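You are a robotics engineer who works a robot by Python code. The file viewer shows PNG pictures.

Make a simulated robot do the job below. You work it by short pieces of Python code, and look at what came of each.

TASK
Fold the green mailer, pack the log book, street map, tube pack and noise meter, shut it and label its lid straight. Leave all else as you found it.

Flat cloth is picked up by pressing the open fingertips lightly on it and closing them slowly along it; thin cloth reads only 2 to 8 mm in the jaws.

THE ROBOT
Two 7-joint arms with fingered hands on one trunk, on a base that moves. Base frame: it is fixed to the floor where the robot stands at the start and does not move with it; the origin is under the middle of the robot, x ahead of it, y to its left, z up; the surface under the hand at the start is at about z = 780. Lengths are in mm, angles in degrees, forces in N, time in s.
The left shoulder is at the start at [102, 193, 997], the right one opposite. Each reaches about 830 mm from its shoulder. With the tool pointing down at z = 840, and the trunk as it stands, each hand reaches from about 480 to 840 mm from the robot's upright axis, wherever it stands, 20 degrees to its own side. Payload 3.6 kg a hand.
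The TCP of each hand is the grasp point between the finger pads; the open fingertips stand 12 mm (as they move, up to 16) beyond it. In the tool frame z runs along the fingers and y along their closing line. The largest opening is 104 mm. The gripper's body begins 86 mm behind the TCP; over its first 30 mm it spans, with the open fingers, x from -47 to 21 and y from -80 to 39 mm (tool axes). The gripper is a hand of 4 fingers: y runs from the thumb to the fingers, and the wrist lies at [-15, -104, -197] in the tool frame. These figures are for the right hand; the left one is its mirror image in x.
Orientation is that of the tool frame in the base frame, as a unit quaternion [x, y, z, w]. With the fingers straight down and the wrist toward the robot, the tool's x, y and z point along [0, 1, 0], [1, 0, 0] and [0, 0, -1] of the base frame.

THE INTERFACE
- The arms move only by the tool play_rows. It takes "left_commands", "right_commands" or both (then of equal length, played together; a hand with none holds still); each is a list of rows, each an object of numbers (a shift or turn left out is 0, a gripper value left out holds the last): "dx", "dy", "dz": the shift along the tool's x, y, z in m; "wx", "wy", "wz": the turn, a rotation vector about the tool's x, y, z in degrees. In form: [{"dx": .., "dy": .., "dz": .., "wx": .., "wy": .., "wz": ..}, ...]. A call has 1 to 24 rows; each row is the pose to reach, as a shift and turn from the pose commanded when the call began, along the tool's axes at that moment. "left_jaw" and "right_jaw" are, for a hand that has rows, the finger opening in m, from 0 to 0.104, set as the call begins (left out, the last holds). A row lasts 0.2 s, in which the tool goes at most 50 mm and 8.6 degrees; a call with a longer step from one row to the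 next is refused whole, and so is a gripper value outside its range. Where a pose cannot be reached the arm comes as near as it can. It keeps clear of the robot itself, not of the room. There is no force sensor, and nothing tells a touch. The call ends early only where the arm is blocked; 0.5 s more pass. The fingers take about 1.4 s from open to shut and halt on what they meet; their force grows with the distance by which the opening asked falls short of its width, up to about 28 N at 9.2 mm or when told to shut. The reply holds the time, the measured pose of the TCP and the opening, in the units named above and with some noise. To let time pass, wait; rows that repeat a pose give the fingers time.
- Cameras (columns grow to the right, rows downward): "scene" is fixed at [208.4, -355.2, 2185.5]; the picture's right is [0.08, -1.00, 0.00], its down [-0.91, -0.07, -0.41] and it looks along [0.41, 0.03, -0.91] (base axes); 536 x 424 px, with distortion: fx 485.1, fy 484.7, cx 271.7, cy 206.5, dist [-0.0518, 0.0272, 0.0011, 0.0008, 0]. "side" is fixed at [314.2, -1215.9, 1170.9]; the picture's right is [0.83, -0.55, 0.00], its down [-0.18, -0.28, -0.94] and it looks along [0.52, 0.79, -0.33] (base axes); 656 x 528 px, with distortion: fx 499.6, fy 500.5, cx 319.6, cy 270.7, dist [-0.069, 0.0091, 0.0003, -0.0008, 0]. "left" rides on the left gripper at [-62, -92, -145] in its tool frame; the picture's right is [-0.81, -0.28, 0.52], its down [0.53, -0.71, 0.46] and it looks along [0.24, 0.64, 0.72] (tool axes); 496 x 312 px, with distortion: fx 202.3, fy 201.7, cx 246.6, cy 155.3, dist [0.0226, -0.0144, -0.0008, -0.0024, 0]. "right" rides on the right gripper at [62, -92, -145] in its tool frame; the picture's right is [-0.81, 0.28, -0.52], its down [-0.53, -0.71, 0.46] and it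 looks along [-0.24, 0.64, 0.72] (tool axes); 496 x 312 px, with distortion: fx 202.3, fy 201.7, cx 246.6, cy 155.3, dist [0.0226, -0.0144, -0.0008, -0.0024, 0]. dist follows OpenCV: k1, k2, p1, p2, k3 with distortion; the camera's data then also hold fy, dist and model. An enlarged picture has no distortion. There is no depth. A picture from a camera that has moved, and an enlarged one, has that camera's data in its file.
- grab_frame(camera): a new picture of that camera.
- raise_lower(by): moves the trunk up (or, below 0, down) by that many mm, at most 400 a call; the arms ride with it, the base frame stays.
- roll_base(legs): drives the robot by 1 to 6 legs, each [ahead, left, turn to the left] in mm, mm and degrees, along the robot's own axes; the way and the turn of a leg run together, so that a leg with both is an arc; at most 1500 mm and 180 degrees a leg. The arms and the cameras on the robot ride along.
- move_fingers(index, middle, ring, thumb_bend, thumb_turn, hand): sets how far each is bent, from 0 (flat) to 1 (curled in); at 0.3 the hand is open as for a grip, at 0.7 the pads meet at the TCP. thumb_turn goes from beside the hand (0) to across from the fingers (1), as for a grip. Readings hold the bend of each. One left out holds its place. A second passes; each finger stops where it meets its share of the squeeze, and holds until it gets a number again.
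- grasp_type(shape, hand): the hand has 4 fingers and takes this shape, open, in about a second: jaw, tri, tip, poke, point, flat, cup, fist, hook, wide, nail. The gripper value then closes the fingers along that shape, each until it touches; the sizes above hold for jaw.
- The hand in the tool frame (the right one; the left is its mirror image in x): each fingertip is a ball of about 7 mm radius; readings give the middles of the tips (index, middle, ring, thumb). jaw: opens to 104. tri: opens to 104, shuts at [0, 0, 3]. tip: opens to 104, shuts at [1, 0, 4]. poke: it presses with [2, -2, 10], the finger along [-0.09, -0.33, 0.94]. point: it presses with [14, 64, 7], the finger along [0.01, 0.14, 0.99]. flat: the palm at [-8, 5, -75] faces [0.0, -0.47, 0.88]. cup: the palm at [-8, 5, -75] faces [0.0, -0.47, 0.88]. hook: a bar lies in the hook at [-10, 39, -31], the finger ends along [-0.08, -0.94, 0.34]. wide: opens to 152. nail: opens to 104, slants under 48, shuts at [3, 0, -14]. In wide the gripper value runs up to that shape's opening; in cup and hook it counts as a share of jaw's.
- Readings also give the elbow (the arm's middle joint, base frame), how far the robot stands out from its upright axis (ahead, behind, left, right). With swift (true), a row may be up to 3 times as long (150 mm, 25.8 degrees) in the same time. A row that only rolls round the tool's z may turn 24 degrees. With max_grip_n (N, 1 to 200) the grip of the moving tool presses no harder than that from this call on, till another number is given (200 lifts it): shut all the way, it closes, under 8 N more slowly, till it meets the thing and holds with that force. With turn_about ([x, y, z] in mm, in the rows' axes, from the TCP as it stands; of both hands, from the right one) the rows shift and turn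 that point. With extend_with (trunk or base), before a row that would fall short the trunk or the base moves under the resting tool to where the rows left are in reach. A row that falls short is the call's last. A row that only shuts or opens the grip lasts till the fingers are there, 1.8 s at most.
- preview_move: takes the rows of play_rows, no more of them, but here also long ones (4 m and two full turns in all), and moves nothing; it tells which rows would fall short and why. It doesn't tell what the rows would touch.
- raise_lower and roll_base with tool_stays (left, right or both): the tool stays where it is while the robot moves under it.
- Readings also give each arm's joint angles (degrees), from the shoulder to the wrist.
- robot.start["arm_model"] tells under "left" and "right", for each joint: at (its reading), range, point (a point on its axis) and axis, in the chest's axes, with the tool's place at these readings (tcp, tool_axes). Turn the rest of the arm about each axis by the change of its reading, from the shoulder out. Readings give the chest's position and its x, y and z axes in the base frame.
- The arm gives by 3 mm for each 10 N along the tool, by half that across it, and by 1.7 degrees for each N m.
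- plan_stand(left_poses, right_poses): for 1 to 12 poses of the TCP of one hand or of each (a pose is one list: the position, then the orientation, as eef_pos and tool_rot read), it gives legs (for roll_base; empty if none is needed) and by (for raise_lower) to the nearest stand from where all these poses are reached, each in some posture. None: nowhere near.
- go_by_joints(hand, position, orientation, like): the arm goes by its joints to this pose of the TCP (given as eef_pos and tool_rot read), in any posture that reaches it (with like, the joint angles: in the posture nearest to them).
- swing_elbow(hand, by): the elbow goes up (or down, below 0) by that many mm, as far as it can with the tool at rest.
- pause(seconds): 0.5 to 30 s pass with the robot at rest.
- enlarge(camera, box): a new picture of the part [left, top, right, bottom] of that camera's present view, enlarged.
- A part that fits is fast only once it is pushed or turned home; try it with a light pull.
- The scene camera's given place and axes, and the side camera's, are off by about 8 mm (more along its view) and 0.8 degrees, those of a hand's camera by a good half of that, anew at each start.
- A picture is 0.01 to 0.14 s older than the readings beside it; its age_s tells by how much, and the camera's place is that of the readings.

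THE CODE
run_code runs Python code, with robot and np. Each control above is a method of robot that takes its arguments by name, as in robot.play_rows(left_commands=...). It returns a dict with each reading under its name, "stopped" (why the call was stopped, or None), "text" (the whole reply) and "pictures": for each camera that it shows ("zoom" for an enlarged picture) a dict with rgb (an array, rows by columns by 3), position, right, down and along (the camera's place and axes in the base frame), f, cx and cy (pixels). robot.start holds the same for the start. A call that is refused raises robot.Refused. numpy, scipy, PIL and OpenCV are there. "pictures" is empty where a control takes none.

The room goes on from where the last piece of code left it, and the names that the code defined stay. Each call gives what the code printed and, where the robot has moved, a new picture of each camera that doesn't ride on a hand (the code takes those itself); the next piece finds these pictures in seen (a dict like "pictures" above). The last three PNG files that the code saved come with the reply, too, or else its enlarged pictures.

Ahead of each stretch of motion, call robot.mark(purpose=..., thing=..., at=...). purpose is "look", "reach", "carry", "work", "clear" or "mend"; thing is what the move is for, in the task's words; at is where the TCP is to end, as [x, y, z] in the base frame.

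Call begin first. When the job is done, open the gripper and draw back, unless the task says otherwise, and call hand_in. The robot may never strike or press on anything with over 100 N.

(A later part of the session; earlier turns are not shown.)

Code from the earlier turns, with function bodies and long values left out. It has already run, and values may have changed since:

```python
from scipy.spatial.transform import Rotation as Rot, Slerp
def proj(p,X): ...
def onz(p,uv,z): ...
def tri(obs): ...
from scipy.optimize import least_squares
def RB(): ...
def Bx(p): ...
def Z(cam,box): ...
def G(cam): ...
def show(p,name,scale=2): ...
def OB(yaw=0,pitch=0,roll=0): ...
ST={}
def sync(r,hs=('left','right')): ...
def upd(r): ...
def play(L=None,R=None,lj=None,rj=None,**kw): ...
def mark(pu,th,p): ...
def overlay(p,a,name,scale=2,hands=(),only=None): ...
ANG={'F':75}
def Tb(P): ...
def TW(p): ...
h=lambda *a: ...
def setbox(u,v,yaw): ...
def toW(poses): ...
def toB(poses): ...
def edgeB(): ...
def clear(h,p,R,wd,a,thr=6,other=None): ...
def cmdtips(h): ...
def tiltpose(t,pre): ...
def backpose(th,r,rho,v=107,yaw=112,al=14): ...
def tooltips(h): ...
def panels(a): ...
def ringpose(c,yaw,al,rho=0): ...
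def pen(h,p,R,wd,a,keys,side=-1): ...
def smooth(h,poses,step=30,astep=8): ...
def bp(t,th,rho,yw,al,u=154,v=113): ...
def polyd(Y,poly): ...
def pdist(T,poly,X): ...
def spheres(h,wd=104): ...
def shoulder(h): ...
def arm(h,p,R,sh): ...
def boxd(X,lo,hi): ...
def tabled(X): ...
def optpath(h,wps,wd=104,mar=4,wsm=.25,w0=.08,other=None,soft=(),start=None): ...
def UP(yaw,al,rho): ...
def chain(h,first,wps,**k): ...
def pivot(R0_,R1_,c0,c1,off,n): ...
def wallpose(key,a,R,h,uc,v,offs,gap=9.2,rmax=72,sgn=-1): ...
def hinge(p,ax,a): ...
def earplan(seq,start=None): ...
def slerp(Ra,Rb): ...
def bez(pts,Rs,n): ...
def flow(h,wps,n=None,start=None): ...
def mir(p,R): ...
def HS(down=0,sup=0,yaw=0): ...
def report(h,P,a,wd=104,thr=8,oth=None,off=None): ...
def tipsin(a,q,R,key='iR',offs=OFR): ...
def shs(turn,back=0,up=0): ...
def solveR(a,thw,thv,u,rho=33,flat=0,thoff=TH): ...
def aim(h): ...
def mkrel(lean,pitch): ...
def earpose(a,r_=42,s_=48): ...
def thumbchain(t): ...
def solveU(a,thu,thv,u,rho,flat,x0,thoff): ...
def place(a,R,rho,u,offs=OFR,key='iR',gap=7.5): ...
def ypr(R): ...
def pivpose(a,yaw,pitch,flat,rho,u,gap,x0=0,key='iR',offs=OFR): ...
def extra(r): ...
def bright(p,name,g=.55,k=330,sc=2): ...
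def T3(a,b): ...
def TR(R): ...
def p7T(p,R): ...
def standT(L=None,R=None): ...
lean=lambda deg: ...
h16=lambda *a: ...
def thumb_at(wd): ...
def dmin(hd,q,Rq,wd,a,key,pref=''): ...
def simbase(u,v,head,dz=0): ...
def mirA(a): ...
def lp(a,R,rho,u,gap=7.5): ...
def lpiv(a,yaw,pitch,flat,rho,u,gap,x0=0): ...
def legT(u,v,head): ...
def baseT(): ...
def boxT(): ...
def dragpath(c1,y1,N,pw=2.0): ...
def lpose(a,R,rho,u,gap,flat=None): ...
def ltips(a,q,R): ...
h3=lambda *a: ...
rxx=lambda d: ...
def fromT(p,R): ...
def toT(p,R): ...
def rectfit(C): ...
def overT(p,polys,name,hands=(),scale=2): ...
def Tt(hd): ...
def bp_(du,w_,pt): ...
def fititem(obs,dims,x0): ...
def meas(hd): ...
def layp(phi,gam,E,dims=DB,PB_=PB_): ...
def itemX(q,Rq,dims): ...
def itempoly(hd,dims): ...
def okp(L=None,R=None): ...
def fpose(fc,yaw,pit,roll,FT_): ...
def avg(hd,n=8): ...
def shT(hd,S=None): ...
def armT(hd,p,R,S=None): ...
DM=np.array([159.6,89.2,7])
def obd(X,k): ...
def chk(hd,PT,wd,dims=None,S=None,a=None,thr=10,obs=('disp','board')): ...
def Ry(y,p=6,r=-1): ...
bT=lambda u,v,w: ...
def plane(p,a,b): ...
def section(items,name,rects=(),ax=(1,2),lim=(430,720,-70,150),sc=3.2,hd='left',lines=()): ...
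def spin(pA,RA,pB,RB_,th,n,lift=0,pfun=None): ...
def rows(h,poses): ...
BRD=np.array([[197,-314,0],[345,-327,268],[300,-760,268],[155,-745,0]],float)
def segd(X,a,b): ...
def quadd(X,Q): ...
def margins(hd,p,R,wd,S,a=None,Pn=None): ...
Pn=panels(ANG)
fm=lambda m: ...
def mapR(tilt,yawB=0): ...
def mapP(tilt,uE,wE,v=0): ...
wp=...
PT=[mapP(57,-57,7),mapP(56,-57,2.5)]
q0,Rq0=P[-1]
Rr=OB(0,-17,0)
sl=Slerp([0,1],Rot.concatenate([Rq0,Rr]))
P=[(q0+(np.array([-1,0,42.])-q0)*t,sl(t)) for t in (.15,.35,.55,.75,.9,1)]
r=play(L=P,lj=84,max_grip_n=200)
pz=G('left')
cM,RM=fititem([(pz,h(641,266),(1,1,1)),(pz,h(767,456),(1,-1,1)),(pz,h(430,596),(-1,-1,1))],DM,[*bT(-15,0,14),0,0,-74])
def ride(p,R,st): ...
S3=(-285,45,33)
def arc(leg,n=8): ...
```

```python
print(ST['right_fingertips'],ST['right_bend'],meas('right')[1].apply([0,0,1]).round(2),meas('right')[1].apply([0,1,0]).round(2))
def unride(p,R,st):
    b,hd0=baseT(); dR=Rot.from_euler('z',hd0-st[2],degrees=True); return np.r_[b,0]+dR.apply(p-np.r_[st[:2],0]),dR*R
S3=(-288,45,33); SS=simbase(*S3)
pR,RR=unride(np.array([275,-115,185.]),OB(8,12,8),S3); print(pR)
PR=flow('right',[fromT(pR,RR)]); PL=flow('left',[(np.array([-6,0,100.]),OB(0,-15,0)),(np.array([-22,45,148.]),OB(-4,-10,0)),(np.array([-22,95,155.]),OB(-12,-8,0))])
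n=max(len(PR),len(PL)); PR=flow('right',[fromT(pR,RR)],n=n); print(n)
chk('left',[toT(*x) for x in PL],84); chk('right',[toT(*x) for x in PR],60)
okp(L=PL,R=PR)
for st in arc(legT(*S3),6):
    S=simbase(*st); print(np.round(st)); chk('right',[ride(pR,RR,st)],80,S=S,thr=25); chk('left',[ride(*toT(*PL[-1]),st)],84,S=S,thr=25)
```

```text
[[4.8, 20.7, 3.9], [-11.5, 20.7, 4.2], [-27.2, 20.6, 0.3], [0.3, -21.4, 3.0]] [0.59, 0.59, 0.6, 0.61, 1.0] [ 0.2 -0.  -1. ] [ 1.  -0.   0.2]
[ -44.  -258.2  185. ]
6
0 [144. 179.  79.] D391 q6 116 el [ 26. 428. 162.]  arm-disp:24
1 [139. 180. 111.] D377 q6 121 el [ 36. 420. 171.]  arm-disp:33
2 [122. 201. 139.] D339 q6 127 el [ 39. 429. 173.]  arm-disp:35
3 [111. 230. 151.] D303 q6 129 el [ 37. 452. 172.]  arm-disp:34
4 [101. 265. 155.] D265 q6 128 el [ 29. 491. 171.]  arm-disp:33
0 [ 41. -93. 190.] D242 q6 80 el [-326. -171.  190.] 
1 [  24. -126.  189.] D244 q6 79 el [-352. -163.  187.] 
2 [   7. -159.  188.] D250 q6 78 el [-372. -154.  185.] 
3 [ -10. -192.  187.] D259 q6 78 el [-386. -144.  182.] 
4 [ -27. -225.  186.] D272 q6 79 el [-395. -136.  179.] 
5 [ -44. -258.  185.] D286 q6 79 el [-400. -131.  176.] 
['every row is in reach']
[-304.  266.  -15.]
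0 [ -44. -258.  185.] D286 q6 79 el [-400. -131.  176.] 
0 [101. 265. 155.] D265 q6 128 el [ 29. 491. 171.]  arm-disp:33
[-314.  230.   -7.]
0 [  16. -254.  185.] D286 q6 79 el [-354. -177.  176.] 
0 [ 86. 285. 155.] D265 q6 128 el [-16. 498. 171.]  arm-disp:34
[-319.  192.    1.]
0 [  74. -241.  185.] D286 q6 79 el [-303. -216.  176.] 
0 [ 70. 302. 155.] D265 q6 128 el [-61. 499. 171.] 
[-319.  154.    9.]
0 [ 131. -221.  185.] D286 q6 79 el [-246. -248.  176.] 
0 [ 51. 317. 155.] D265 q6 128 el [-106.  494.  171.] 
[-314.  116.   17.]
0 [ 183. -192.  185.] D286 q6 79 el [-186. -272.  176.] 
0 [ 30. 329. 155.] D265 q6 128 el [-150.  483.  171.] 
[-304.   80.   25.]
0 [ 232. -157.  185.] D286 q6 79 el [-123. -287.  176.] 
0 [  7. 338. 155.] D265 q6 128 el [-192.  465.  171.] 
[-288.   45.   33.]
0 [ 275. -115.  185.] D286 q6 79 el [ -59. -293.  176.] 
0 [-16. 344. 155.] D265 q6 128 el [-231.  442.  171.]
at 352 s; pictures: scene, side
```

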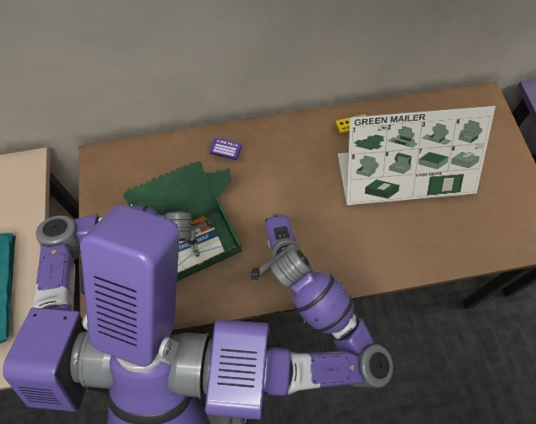

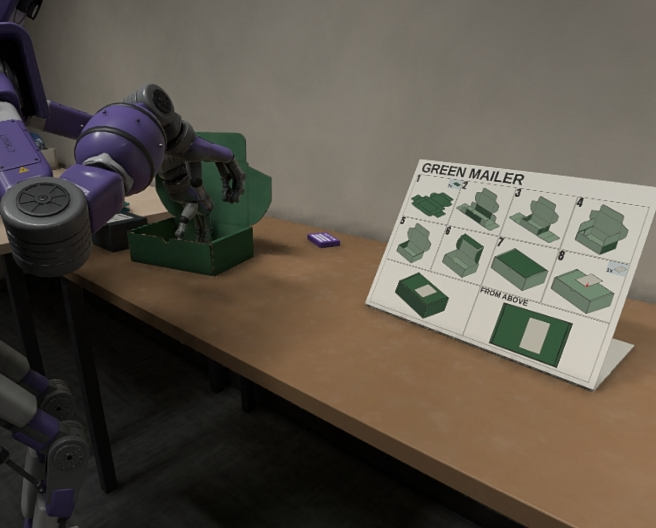

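```python
mark('clear','street map',PL[-1][0]); r=play(L=PL,R=PR,rj=92); extra(r); Tt('left'); Tt('right')
if not r['stopped'] and Tb(ST['left_elbow'])[2]>165:
    mark('reach','tube pack',Bx(TW([275,-115,185])))
    r=upd(robot.roll_base(legs=[legT(*S3)])); sync(ST); extra(r); print(baseT()); Tt('left'); Tt('right')
    pr=G('right'); show(pr,'c.png'); pl=G('left'); overlay(pl,ANG,'d.png')
```

```text
left TCP table [101.8 262.8 154.6] tips [[149.7, 260.7, 143.1], [147.8, 277.2, 143.5], [148.9, 292.6, 146.7], [51.5, 258.7, 158.4]] w 85.3 elbow [105. 552. 379.] q [ 115.   42.  -94.  139.   58. -100.  114.]
right TCP table [ -45.4 -257.   184.3] tips [[-1.0, -285.1, 192.5], [-11.4, -299.6, 190.4], [-22.6, -311.6, 191.1], [-85.5, -223.8, 170.5]] w 91.5 elbow [-422. -141.  198.] q [  0.  44.  48. 135.  47. -78.  31.]
(array([-281.7,   41.2]), np.float64(33.9))
left TCP table [-14.  344.  154.3] tips [[19.2, 378.6, 142.9], [5.6, 388.1, 143.3], [-5.2, 399.1, 146.6], [-44.2, 303.6, 158.0]] w 85.3 elbow [-229.  537.  382.] q [ 115.   42.  -94.  138.   58. -100.  114.]
right TCP table [ 276.4 -110.2  184.9] tips [[326.9, -95.4, 193.1], [330.9, -112.9, 190.9], [332.4, -129.2, 191.7], [225.0, -118.4, 171.1]] w 91.5 elbow [ -57. -313.  200.] q [  0.  44.  48. 135.  47. -78.  31.]
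at 356 s; pictures: scene, side, c.png, d.png
```

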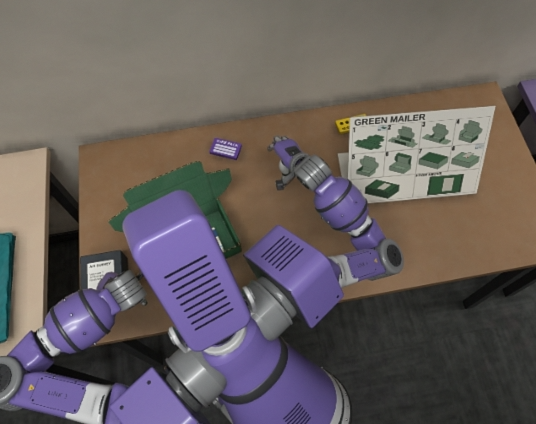

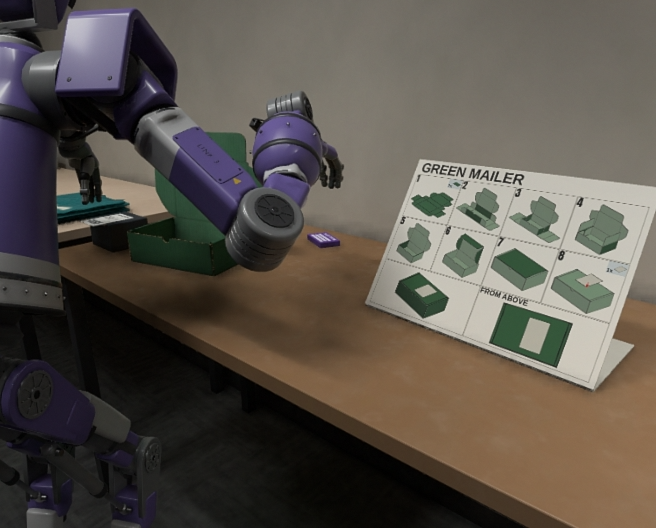

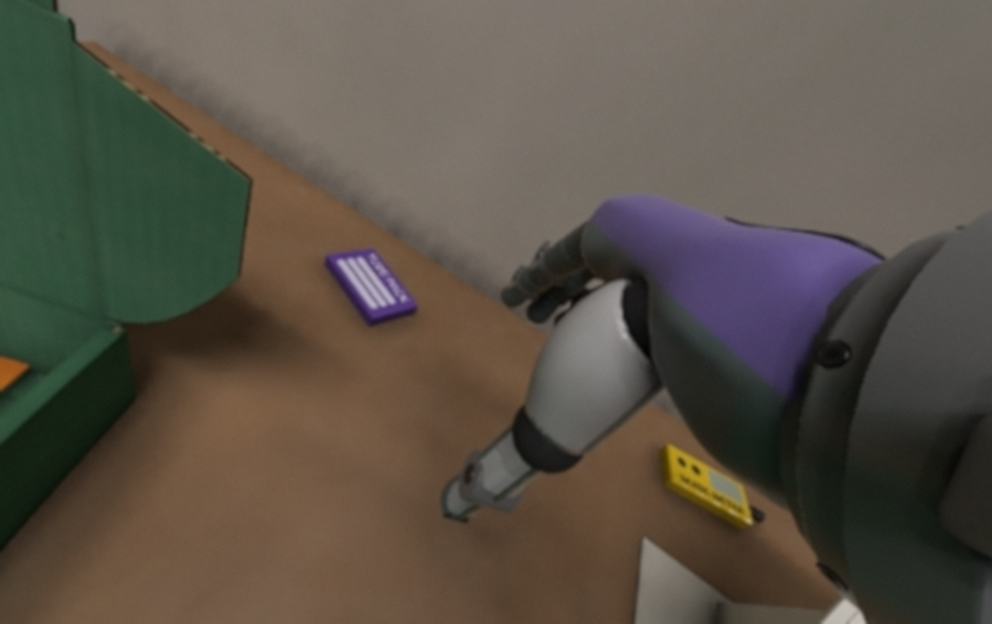

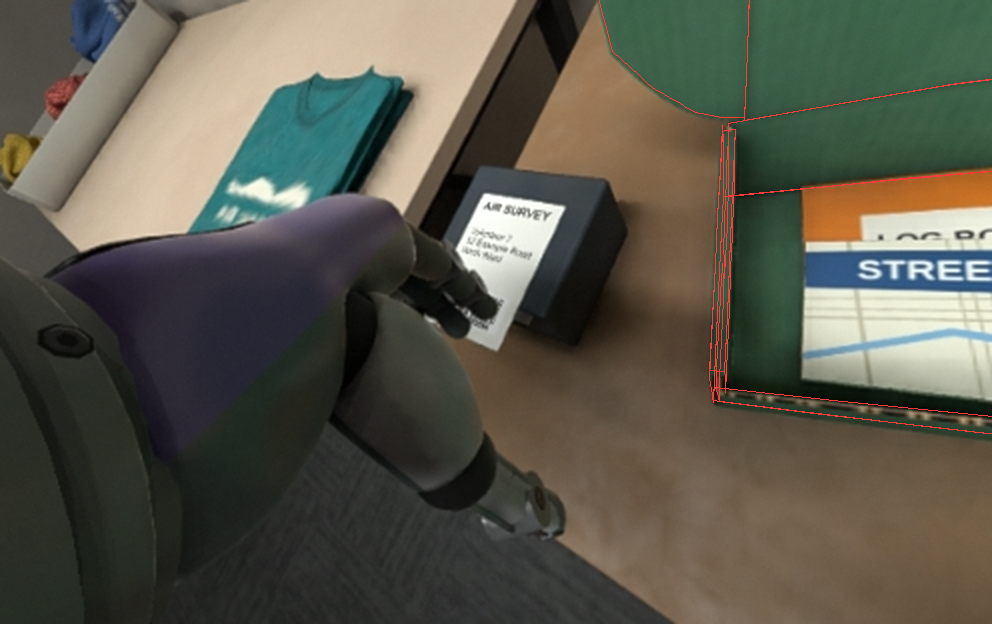

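```python
zt1=Z('right',[150,112,222,172]); show(zt1,'a.png')
zt2=Z('side',[298,222,350,258]); show(zt2,'b.png',1.6)
zt3=Z('scene',[198,128,254,170]); show(zt3,'c.png')
```

```text
at 356 s; pictures: a.png, b.png, c.png
```

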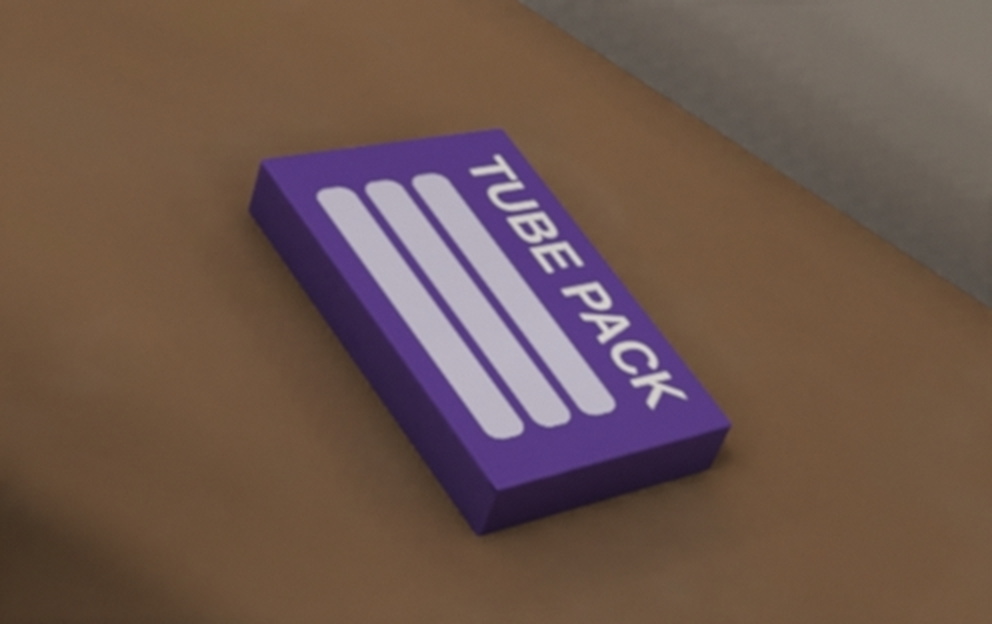

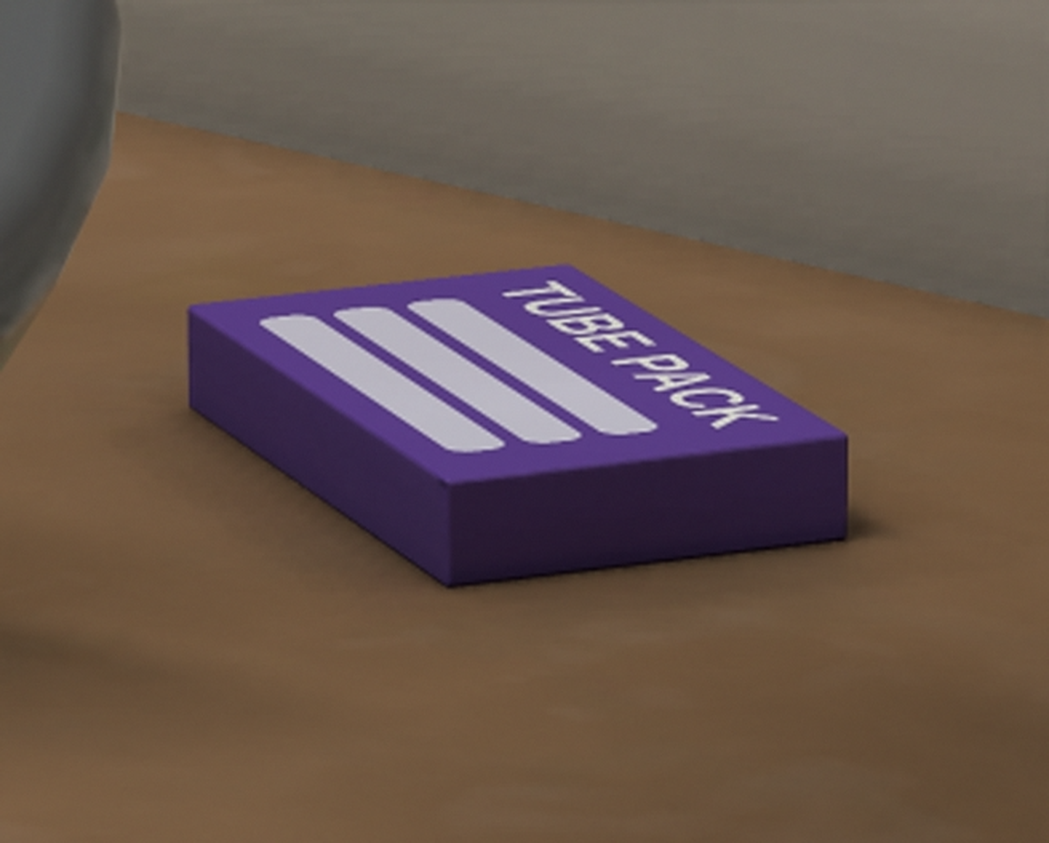

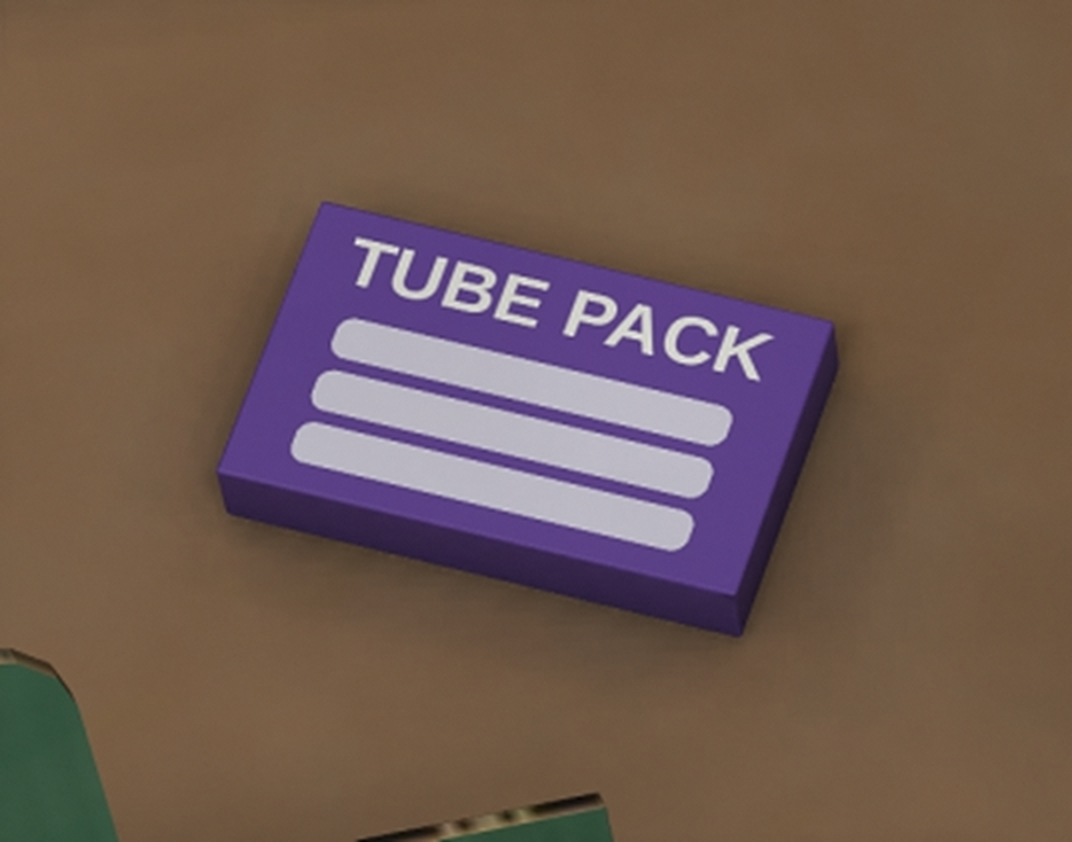

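```python
zm1=Z('right',[310,210,400,280]); show(zm1,'a.png')
zm2=Z('scene',[325,105,380,150]); show(zm2,'b.png')
zm3=Z('right',[300,240,450,312]); overT(zm3,[BRD],'c.png')
```

```text
at 356 s; pictures: a.png, b.png, c.png
```

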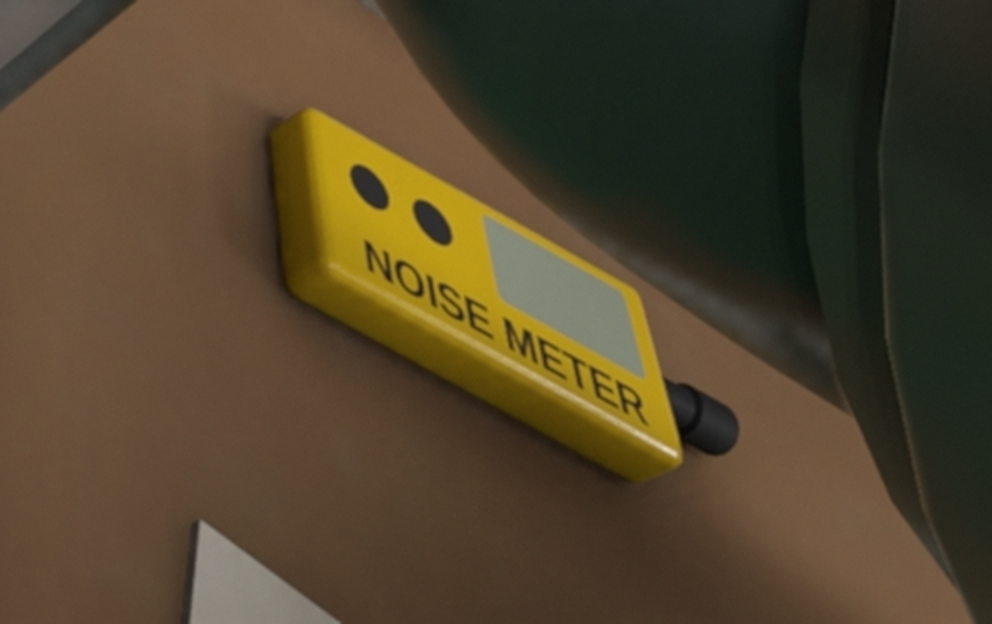

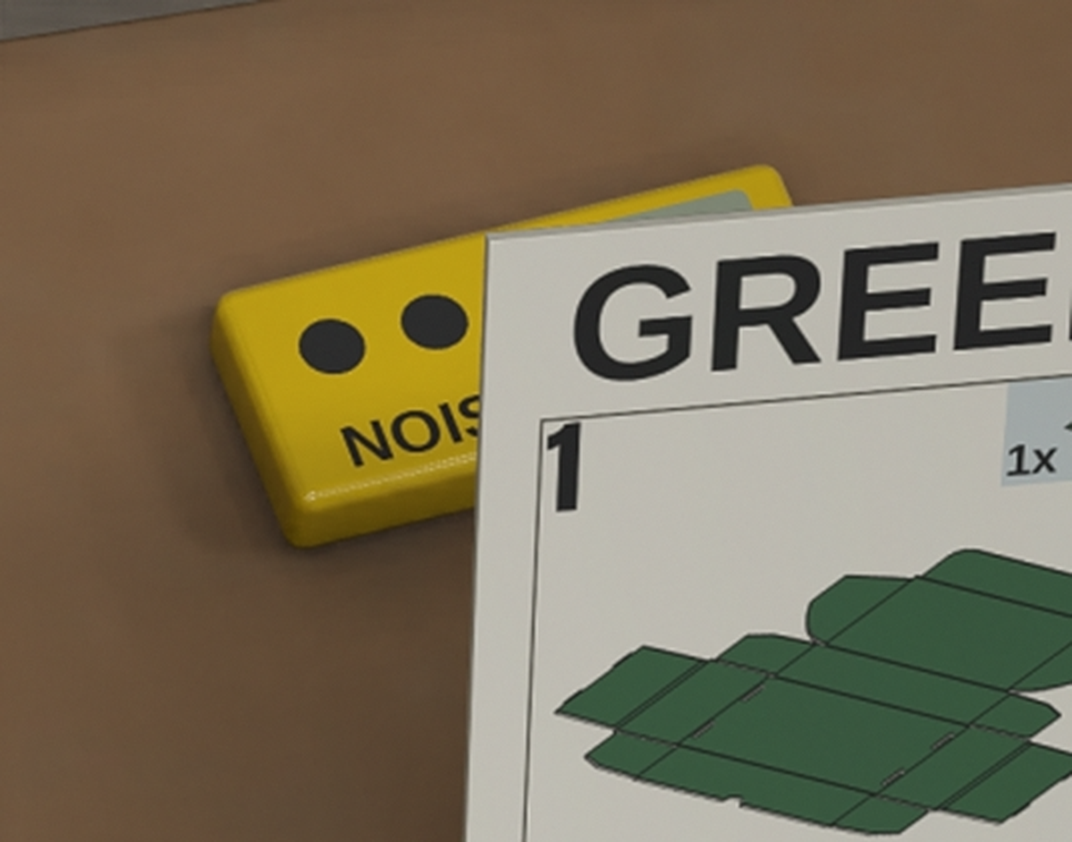

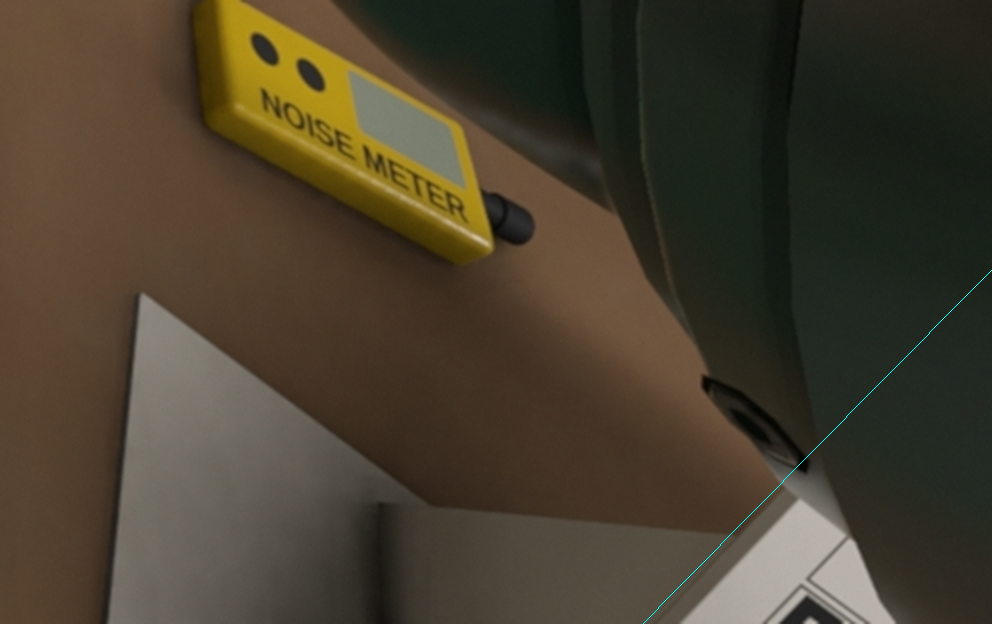

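```python
def fitflat(obs,x0):
    "x = u,v,yaw,du,dv,dw"
    def f(x):
        R=Rot.from_euler('z',x[2],degrees=True); o=[]
        for p,uv,s in obs:
            X=TW(np.r_[x[:2],x[5]/2]+R.apply(np.array(s)*x[3:6]/2)); o+=list((proj(p,X)[0]-uv)*np.linalg.norm(X-p['position'])/p['f'])
        return o
    s=least_squares(f,x0); print(s.x.round(1),'res',np.round(s.fun,1)); return s.x
o1=[(zt1,h(503,129),(1,1,1)),(zt1,h(731,427),(1,-1,1)),(zt1,h(497,490),(-1,-1,1)),(zt1,h(263,161),(-1,1,1)),(zt1,h(481,535),(-1,-1,-1)),(zt1,h(249,210),(-1,1,-1)),(zt1,h(710,468),(1,-1,-1))]
o2=[(zt2,h16(571,264),(1,1,1)),(zt2,h16(848,435),(1,-1,1)),(zt2,h16(448,484),(-1,-1,1)),(zt2,h16(189,306),(-1,1,1)),(zt2,h16(449,586),(-1,-1,-1)),(zt2,h16(848,539),(1,-1,-1))]
o3=[(zt3,h(323,202),(1,1,1)),(zt3,h(834,322),(1,-1,1)),(zt3,h(737,595),(-1,-1,1)),(zt3,h(218,471),(-1,1,1)),(zt3,h(742,636),(-1,-1,-1)),(zt3,h(227,513),(-1,1,-1))]
for o in(o1,o2,o3,o1+o2+o3): xT=fitflat(o,[470,33,-26,58,94,15])
m1=[(zm1,h(308,104),(1,1,1)),(zm1,h(640,289),(1,-1,1)),(zm1,h(686,464),(-1,-1,1)),(zm1,h(326,268),(-1,1,1)),(zm1,h(286,294),(-1,1,-1)),(zm1,h(638,486),(-1,-1,-1)),(zm1,h(267,132),(1,1,-1))]
m2=[(zm2,h(216,294),(1,1,1)),(zm2,h(773,160),(1,-1,1)),(zm2,h(300,503),(-1,1,1)),(zm2,h(293,552),(-1,1,-1))]
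for o in(m1,m2,m1+m2): xN=fitflat(o,[485,-403,5,54,107,25])
for a,b in [((370,187),(332,346)),((433,222),(434,322))]:
    X,e=tri([(zm1,h(*a)),(zm2,h(*b))]); print(Tb(X),e)
print('mic',Tb(onz(zm1,h(735,435),780+12)))
```

```text
[472.4  33.1 -26.1  57.6  95.   13.8] res [-0.3  0.3  0.2 -0.2  0.2 -0.1 -0.1 -0.  -0.4  0.   0.2 -0.1  0.2  0.1]
[473.3  35.5 -25.9  57.7  94.4  14.2] res [-0.1  0.1  0.1  0.2  0.  -0.2  0.  -0.  -0.1  0.  -0.1 -0. ]
[471.1  33.2 -25.8  57.4  94.6  13.9] res [-0.1 -0.   0.   0.  -0.1  0.  -0.   0.   0.1 -0.   0.2 -0. ]
[471.1  33.1 -26.   57.3  94.5  14.8] res [-0.8  0.2 -0.3 -0.5 -0.2 -0.3 -0.5 -0.  -1.   0.6 -0.5  0.7 -0.7  0.6  0.2  0.4  0.5  0.5  0.5  0.1  0.5  0.2  0.4  1.   0.3  0.9  0.1 -0.6  0.  -0.4 -0.3
 -0.5 -0.  -0.6 -0.  -0.   0.3 -0.2]
[ 491.4 -411.3    5.6   48.5  109.8   15.4] res [-0.3  0.2 -0.6  0.3  0.5  0.2  0.8 -0.  -0.3 -0.3 -0.1 -0.2  0.  -0.3]
[ 490.  -407.8    5.4   47.7  108.6   15.7] res [ 0.1  0.  -0.  -0.1  0.2  0.1 -0.3 -0.1]
[ 489.9 -409.6    5.6   48.1  109.7   16.4] res [-1.   0.1 -1.   0.4  0.   0.1  0.  -0.3 -1.9 -0.1 -1.7  0.1 -1.5  0.2  1.4 -0.5  2.2 -1.2  1.7 -0.1  1.1  0.1]
[ 490.  -368.3   20.8] [0.3, 0.3]
[ 491.6 -387.8   21. ] [0.2, 0.2]
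mic [[ 495.9 -492.4   12. ]]
at 356 s; pictures: none, as the robot has not moved
```

```python
DT=np.array([57.5,94.6,14.]); cT=np.array([471.5,33,7]); yT=-26
DN=np.array([48,109.5,17.]); cN=np.array([490.5,-410,8.5]); yN=5.5
FTr=lambda wd:np.array([[5.7,wd/2+7.3,3.8],[-11.2,wd/2+7.6,4.5],[-27.3,wd/2+7.6,0.4],[0.2,-wd/2-7.6,3.0]])
for y,rl,off in[(-26,15,0),(-26,15,-12),(-26,20,-12),(-18,15,-10),(-12,15,-8),(-12,10,-8),(-8,15,0)]:
    R=OB(y,0,rl); p=cT+Rot.from_euler('z',yT,degrees=True).apply([0,off,0]); t=R.apply(FTr(58)); p[2]=7.5-t[:,2].min()
    print('tube',y,rl,off,fm(margins('right',p,R,80,ST,Pn=Pn)),(p+t)[:,2].round(1))
for y,rl,off in[(5.5,-55,15),(5.5,-50,25),(-5,-50,15),(-10,-45,15),(-10,-45,25),(-15,-40,15),(-15,-45,10),(-20,-40,10)]:
    R=OB(y,0,rl); p=cN+Rot.from_euler('z',yN,degrees=True).apply([0,off,0]); t=R.apply(FTr(48)); p[2]=7.5-t[:,2].min()
    print('meter',y,rl,off,fm(margins('right',p,R,80,ST,Pn=Pn)),(p+t)[:,2].round(1))
```

```text
tube -26 15 0 D 518 q6 62 box 2 board 175 tab 76 disp 362 [12.8  7.7  7.5 12.1]
tube -26 15 -12 D 511 q6 63 box 14 board 170 tab 76 disp 367 [12.8  7.7  7.5 12.1]
tube -26 20 -12 D 504 q6 59 box 15 board 166 tab 74 disp 374 [15.6  9.2  7.5 14.5]
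tube -18 15 -10 D 513 q6 58 box 25 board 167 tab 76 disp 370 [12.8  7.7  7.5 12.1]
tube -12 15 -8 D 516 q6 55 box 32 board 166 tab 76 disp 374 [12.8  7.7  7.5 12.1]
tube -12 10 -8 D 519 q6 59 box 17 board 170 tab 76 disp 364 [11.1  7.5  8.7 11. ]
tube -8 15 0 D 522 q6 53 box 31 board 167 tab 76 disp 373 [12.8  7.7  7.5 12.1]
meter 5.5 -55 15 D 581 q6 36 box 200 board 8 tab 27 disp 563 [ 7.5 20.9 36.5 12.5]
meter 5.5 -50 25 D 576 q6 37 box 203 board 7 tab 40 disp 569 [ 7.5 20.  35.  12.2]
meter -5 -50 15 D 597 q6 39 box 186 board 22 tab 40 disp 543 [ 7.5 20.  35.  12.2]
meter -10 -45 15 D 603 q6 42 box 190 board 20 tab 53 disp 544 [ 7.5 19.  33.2 12. ]
meter -10 -45 25 D 600 q6 43 box 182 board 28 tab 53 disp 540 [ 7.5 19.  33.2 12. ]
meter -15 -40 15 D 610 q6 45 box 197 board 15 tab 60 disp 547 [ 7.5 17.8 31.3 11.6]
meter -15 -45 10 D 615 q6 46 box 191 board 23 tab 53 disp 542 [ 7.5 19.  33.2 12. ]
meter -20 -40 10 D 621 q6 49 box 198 board 18 tab 60 disp 546 [ 7.5 17.8 31.3 11.6]
at 356 s; pictures: none, as the robot has not moved
```

```python
RT_=OB(-17,2,13.5); gT=cT+Rot.from_euler('z',yT,degrees=True).apply([0,-8,0]); t=RT_.apply(FTr(58)); gT[2]=8.3-t[:,2].min()
print(gT,(gT+t).round(1),(gT+RT_.apply(FTr(84))).round(1),fm(margins('right',gT,RT_,80,ST,Pn=Pn)))
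wp=[(np.array([385,-65,150.]),OB(-4,8,12)),(gT+[-6,-8,75],OB(-15,3,13.5)),(gT+[0,-2,30],RT_)]
P=flow('right',[fromT(*x) for x in wp]); PT=[toT(*x) for x in P]; chk('right',PT,86,thr=20)
if okp(R=P):
    mark('reach','tube pack',fromT(gT,RT_)[0]); r=play(R=P,rj=86); extra(r); Tt('right'); print(PT[-1][0])
    def ipoly(c,yaw,D): return [c+Rot.from_euler('z',yaw,degrees=True).apply(np.array([[1,1,s],[1,-1,s],[-1,-1,s],[-1,1,s]])*D/2) for s in(1,-1)]
    pr=G('right'); overT(pr,ipoly(cT,yT,DT),'c.png',hands=('right',))
    pz2=Z('scene',[170,110,290,230]); overT(pz2,ipoly(cT,yT,DT),'e.png',hands=('right',))
```

```text
[468.   25.8  14. ] [[504.6  21.3  12.9]
 [500.3   5.6   8.3]
 [495.5 -10.3   8.5]
 [433.4  37.3   9.9]] [[517.1  17.5  13.4]
 [512.8   1.8   8.8]
 [507.9 -14.    9. ]
 [420.9  41.1   9.4]] D 512 q6 58 box 19 board 169 tab 74 disp 362
0 [313. -98. 177.] D314 q6 77 el [ -22. -290.  184.] 
1 [346. -84. 166.] D344 q6 75 el [   7. -282.  191.] 
2 [376. -70. 154.] D373 q6 74 el [  32. -269.  197.] 
3 [405. -50. 141.] D403 q6 72 el [  58. -252.  203.] 
4 [432. -21. 125.] D433 q6 71 el [  85. -227.  209.] 
5 [453.   6. 107.] D462 q6 70 el [ 105. -200.  213.] 
6 [464.  19.  82.] D483 q6 67 el [ 113. -183.  212.] 
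7 [468.  24.  44.] D501 q6 62 el [ 112. -173.  205.] 
['every row is in reach']
right TCP table [469.3  25.8  42.6] tips [[519.1, 17.3, 41.7], [514.6, 1.3, 38.9], [510.3, -14.4, 38.2], [421.1, 41.4, 37.9]] w 85.1 elbow [ 103. -152.  185.] q [ 56.  37. -11.  79.  15. -70.  59.]
[468.   23.8  44. ]
at 358 s; pictures: scene, side, c.png, e.png
```

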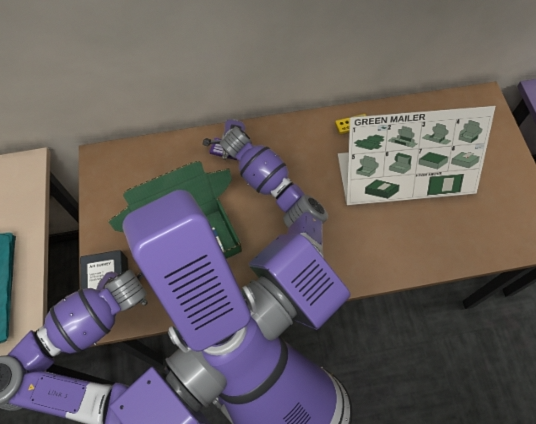

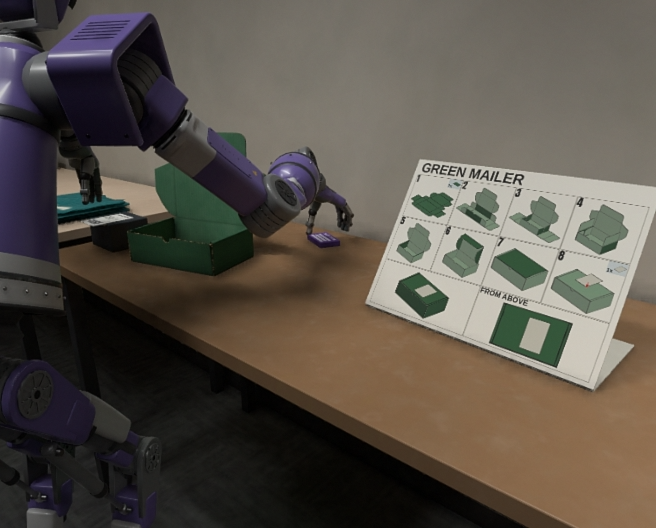

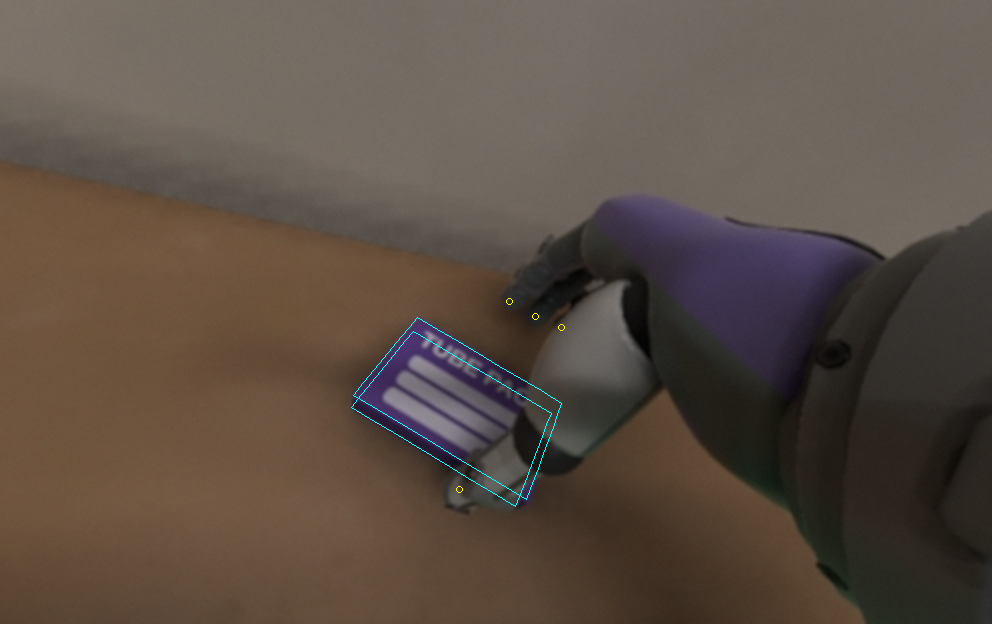

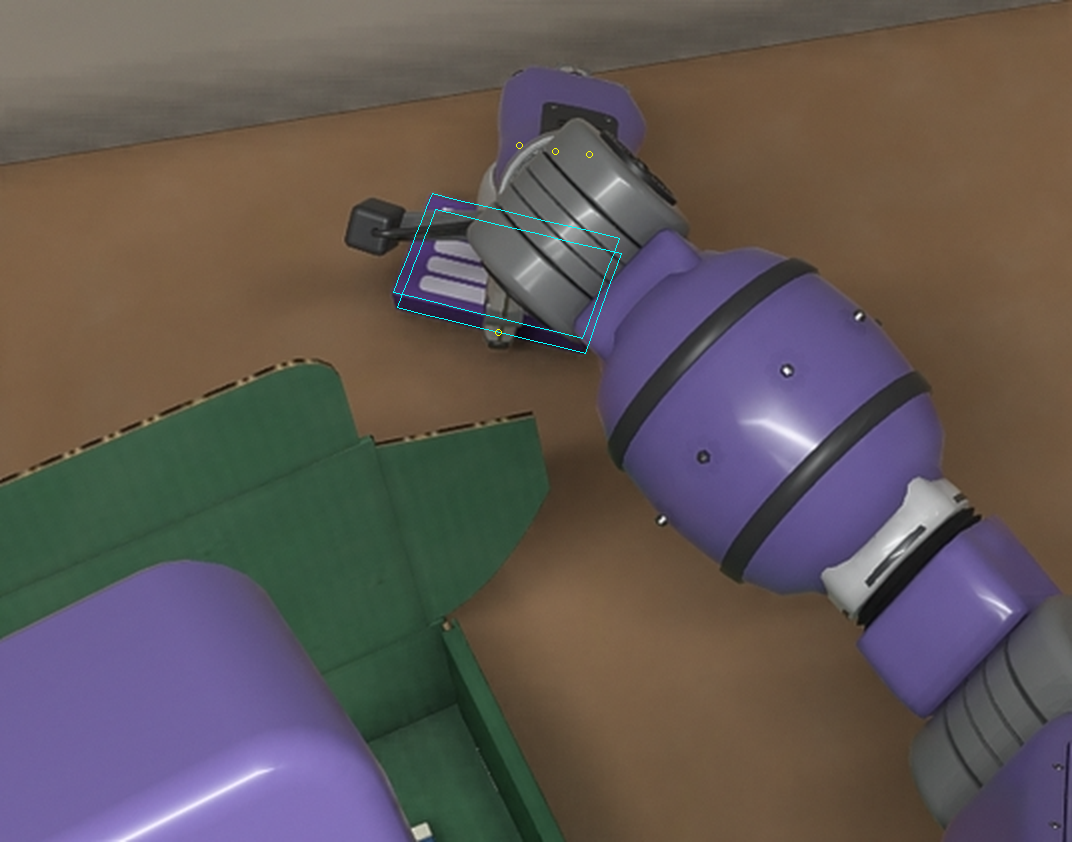

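```python
g=gT+[-1,-1,1.0]
P=[fromT(g+[0,0,13],RT_),fromT(g,RT_)]
r=play(R=P); extra(r); Tt('right')
r=play(R=P[-1:],rj=40,max_grip_n=12); extra(r); Tt('right'); print(ST['right_fingertips'])
pz=Z('right',[150,110,330,280]); overT(pz,ipoly(cT,yT,DT),'c.png',hands=('right',))
```

```text
right TCP table [468.   24.8  14.9] tips [[517.8, 16.2, 13.9], [513.2, 0.2, 11.1], [508.9, -15.5, 10.4], [419.8, 40.6, 10.3]] w 85.1 elbow [  97. -149.  177.] q [ 55.  36. -11.  76.  13. -65.  59.]
right TCP table [467.9  24.9  15.1] tips [[501.3, 21.5, 13.9], [495.5, 5.5, 10.5], [488.9, -9.9, 10.0], [435.0, 35.4, 10.9]] w 51.8 elbow [  97. -149.  177.] q [ 55.  36. -11.  76.  13. -65.  59.]
[[5.9, 32.9, 3.8], [-11.4, 31.9, 3.1], [-27.7, 30.1, -0.4], [-0.4, -34.6, 3.1]]
at 361 s; pictures: scene, side, c.png
```

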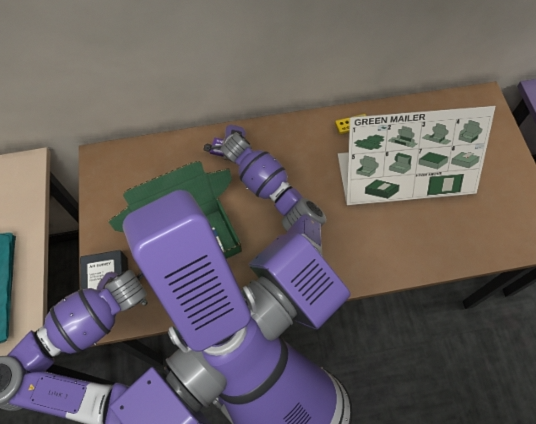

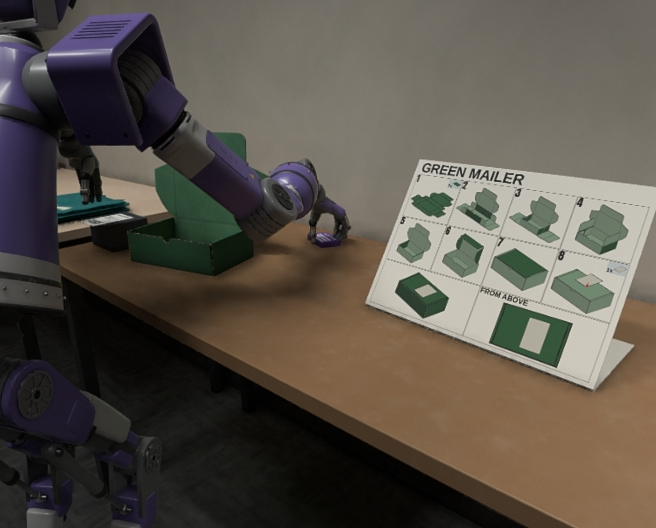

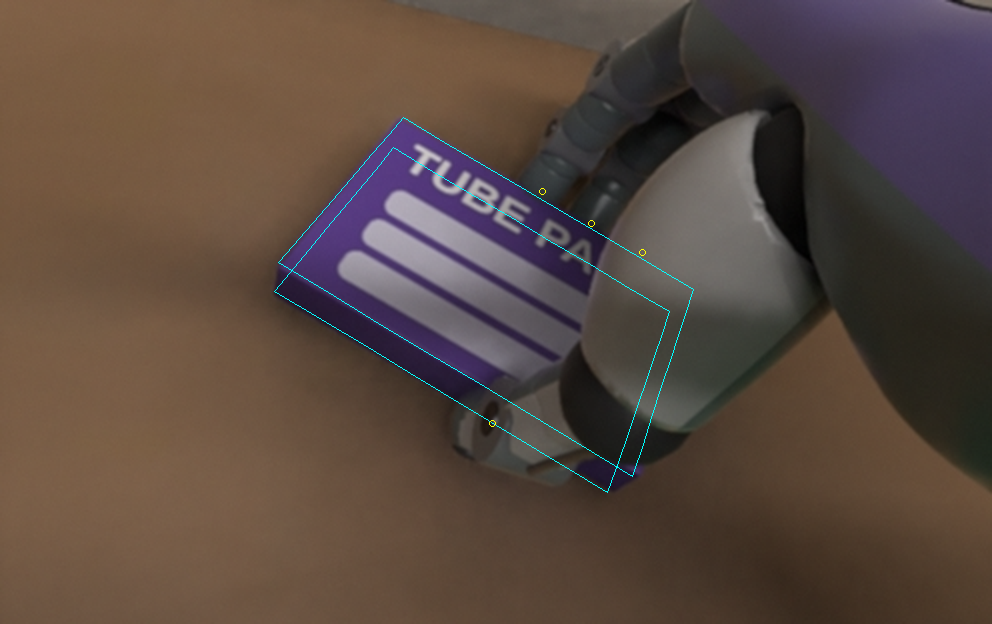

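```python
pt,Rt=meas('right'); relc=Rt.inv().apply(cT-pt); relR=Rt.inv()*Rot.from_euler('z',yT,degrees=True)
P=[fromT(g+d,RT_) for d in ([0,0,5],[-1,-2,16],[-5,-8,34])]
mark('carry','tube pack',P[-1][0]); r=play(R=P); extra(r); Tt('right'); print(ST['right_fingertips'])
pz=Z('right',[150,110,330,280]); overT(pz,itempoly('right',DT),'c.png',hands=('right',))
```

```text
right TCP table [463.3  17.9  50.2] tips [[496.8, 14.5, 49.1], [491.0, -1.7, 45.3], [484.3, -16.8, 45.1], [430.5, 28.4, 45.9]] w 51.1 elbow [  97. -160.  187.] q [ 54.  38.  -9.  82.  15. -71.  59.]
[[5.9, 32.9, 3.8], [-11.7, 32.0, 3.4], [-27.7, 30.1, -0.4], [-0.4, -34.6, 3.1]]
at 362 s; pictures: scene, side, c.png
```

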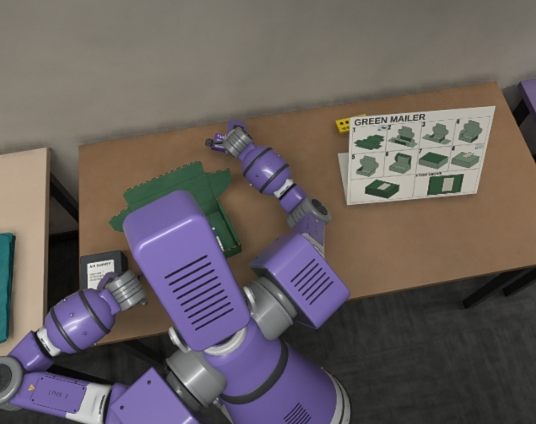

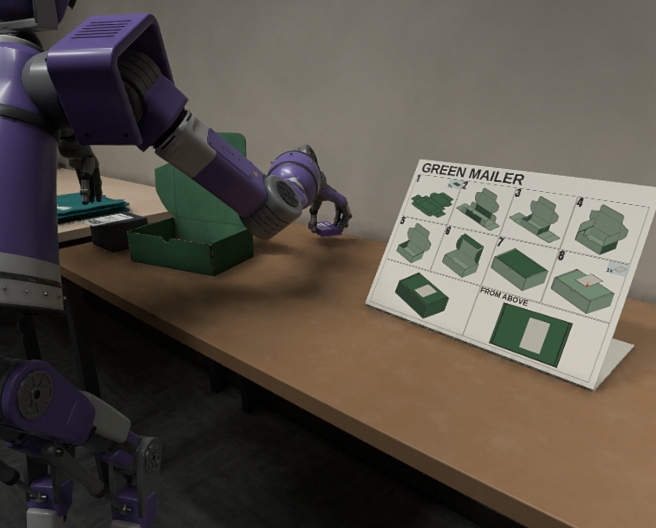

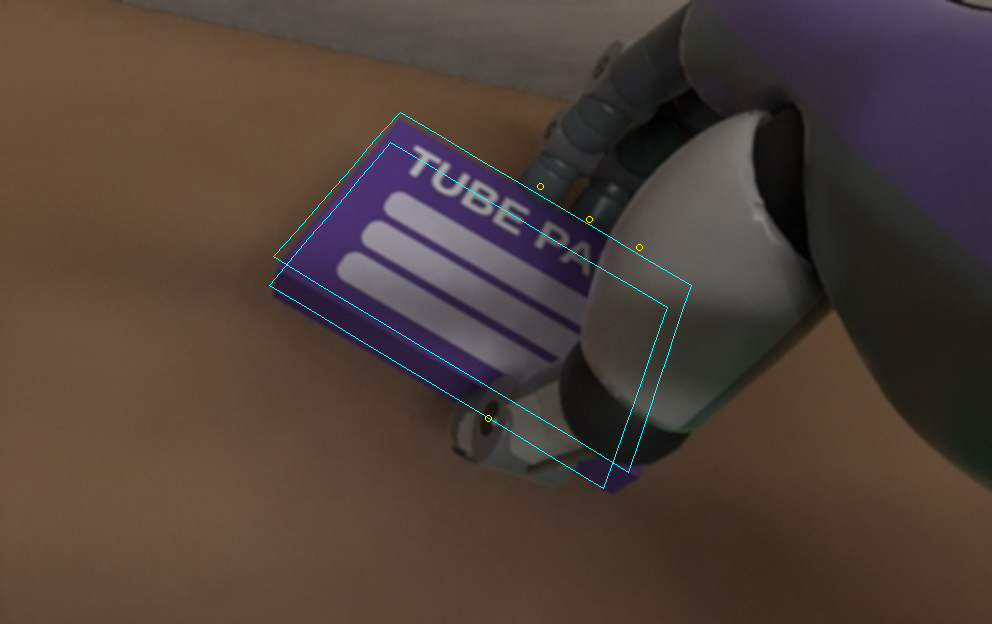

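```python
def putR(yawB=0): return Rot.from_euler('z',boxT()[1]+yawB,degrees=True)*relR.inv()
def putP(u,v,wb,D,yawB=0): R=putR(yawB); return bT(u,v,wb+D[2]/2)-R.apply(relc),R
pE,RE=putP(-10,-6,18,DT); print(Bx(TW(pE)))
wp=[(np.array([410,-50,90.]),OB(-8,0,10)),(np.array([300,-82,108.]),OB(4,-6,0)),(np.array([208,-30,112.]),OB(14,-12,-9)),(bT(-2,-110,112),OB(20,-11,-7)),(bT(-8,-25,95),OB(24,-4,6)),(pE+[0,0,14],RE)]
P=flow('right',[fromT(*x) for x in wp],n=14); PT=[toT(*x) for x in P]; chk('right',PT,58,DT,thr=16); okp(R=P)
```

```text
[ -9.7 -14.9  33.1]
0 [445. -19.  70.] D469 q6 67 el [  92. -211.  204.] 
1 [420. -45.  86.] D445 q6 71 el [  75. -234.  203.] 
2 [387. -57.  96.] D417 q6 77 el [  59. -248.  199.] 
3 [346. -69. 103.] D385 q6 83 el [  40. -261.  195.] 
4 [308. -80. 107.] D355 q6 89 el [  22. -271.  191.] 
5 [271. -80. 110.] D325 q6 94 el [  11. -276.  187.] 
6 [229. -57. 111.] D291 q6 101 el [  13. -271.  185.] 
7 [206. -26. 112.] D278 q6 107 el [  34. -253.  184.] 
8 [195.  11. 112.] D275 q6 108 el [  52. -233.  182.]  item-eFR:7 item-eBR:9 item-oR:1 item-sR:1 item-iR:6
9 [183.  51. 112.] D276 q6 110 el [  70. -204.  178.] eBR/ix0:15 oR/ix0:11 sR/ix0:11 iR/ix0:12 item-eBR:14 item-oR:14 item-sR:8 item-iR:8
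10 [170.  92. 111.] D277 q6 109 el [  79. -180.  173.] 
11 [154. 135. 104.] D277 q6 103 el [  75. -165.  164.] 
12 [145. 157.  89.] D275 q6 93 el [  58. -177.  155.] 
13 [142. 163.  47.] D286 q6 75 el [  24. -213.  149.] 
['every row is in reach']
at 362 s; pictures: scene, side
```

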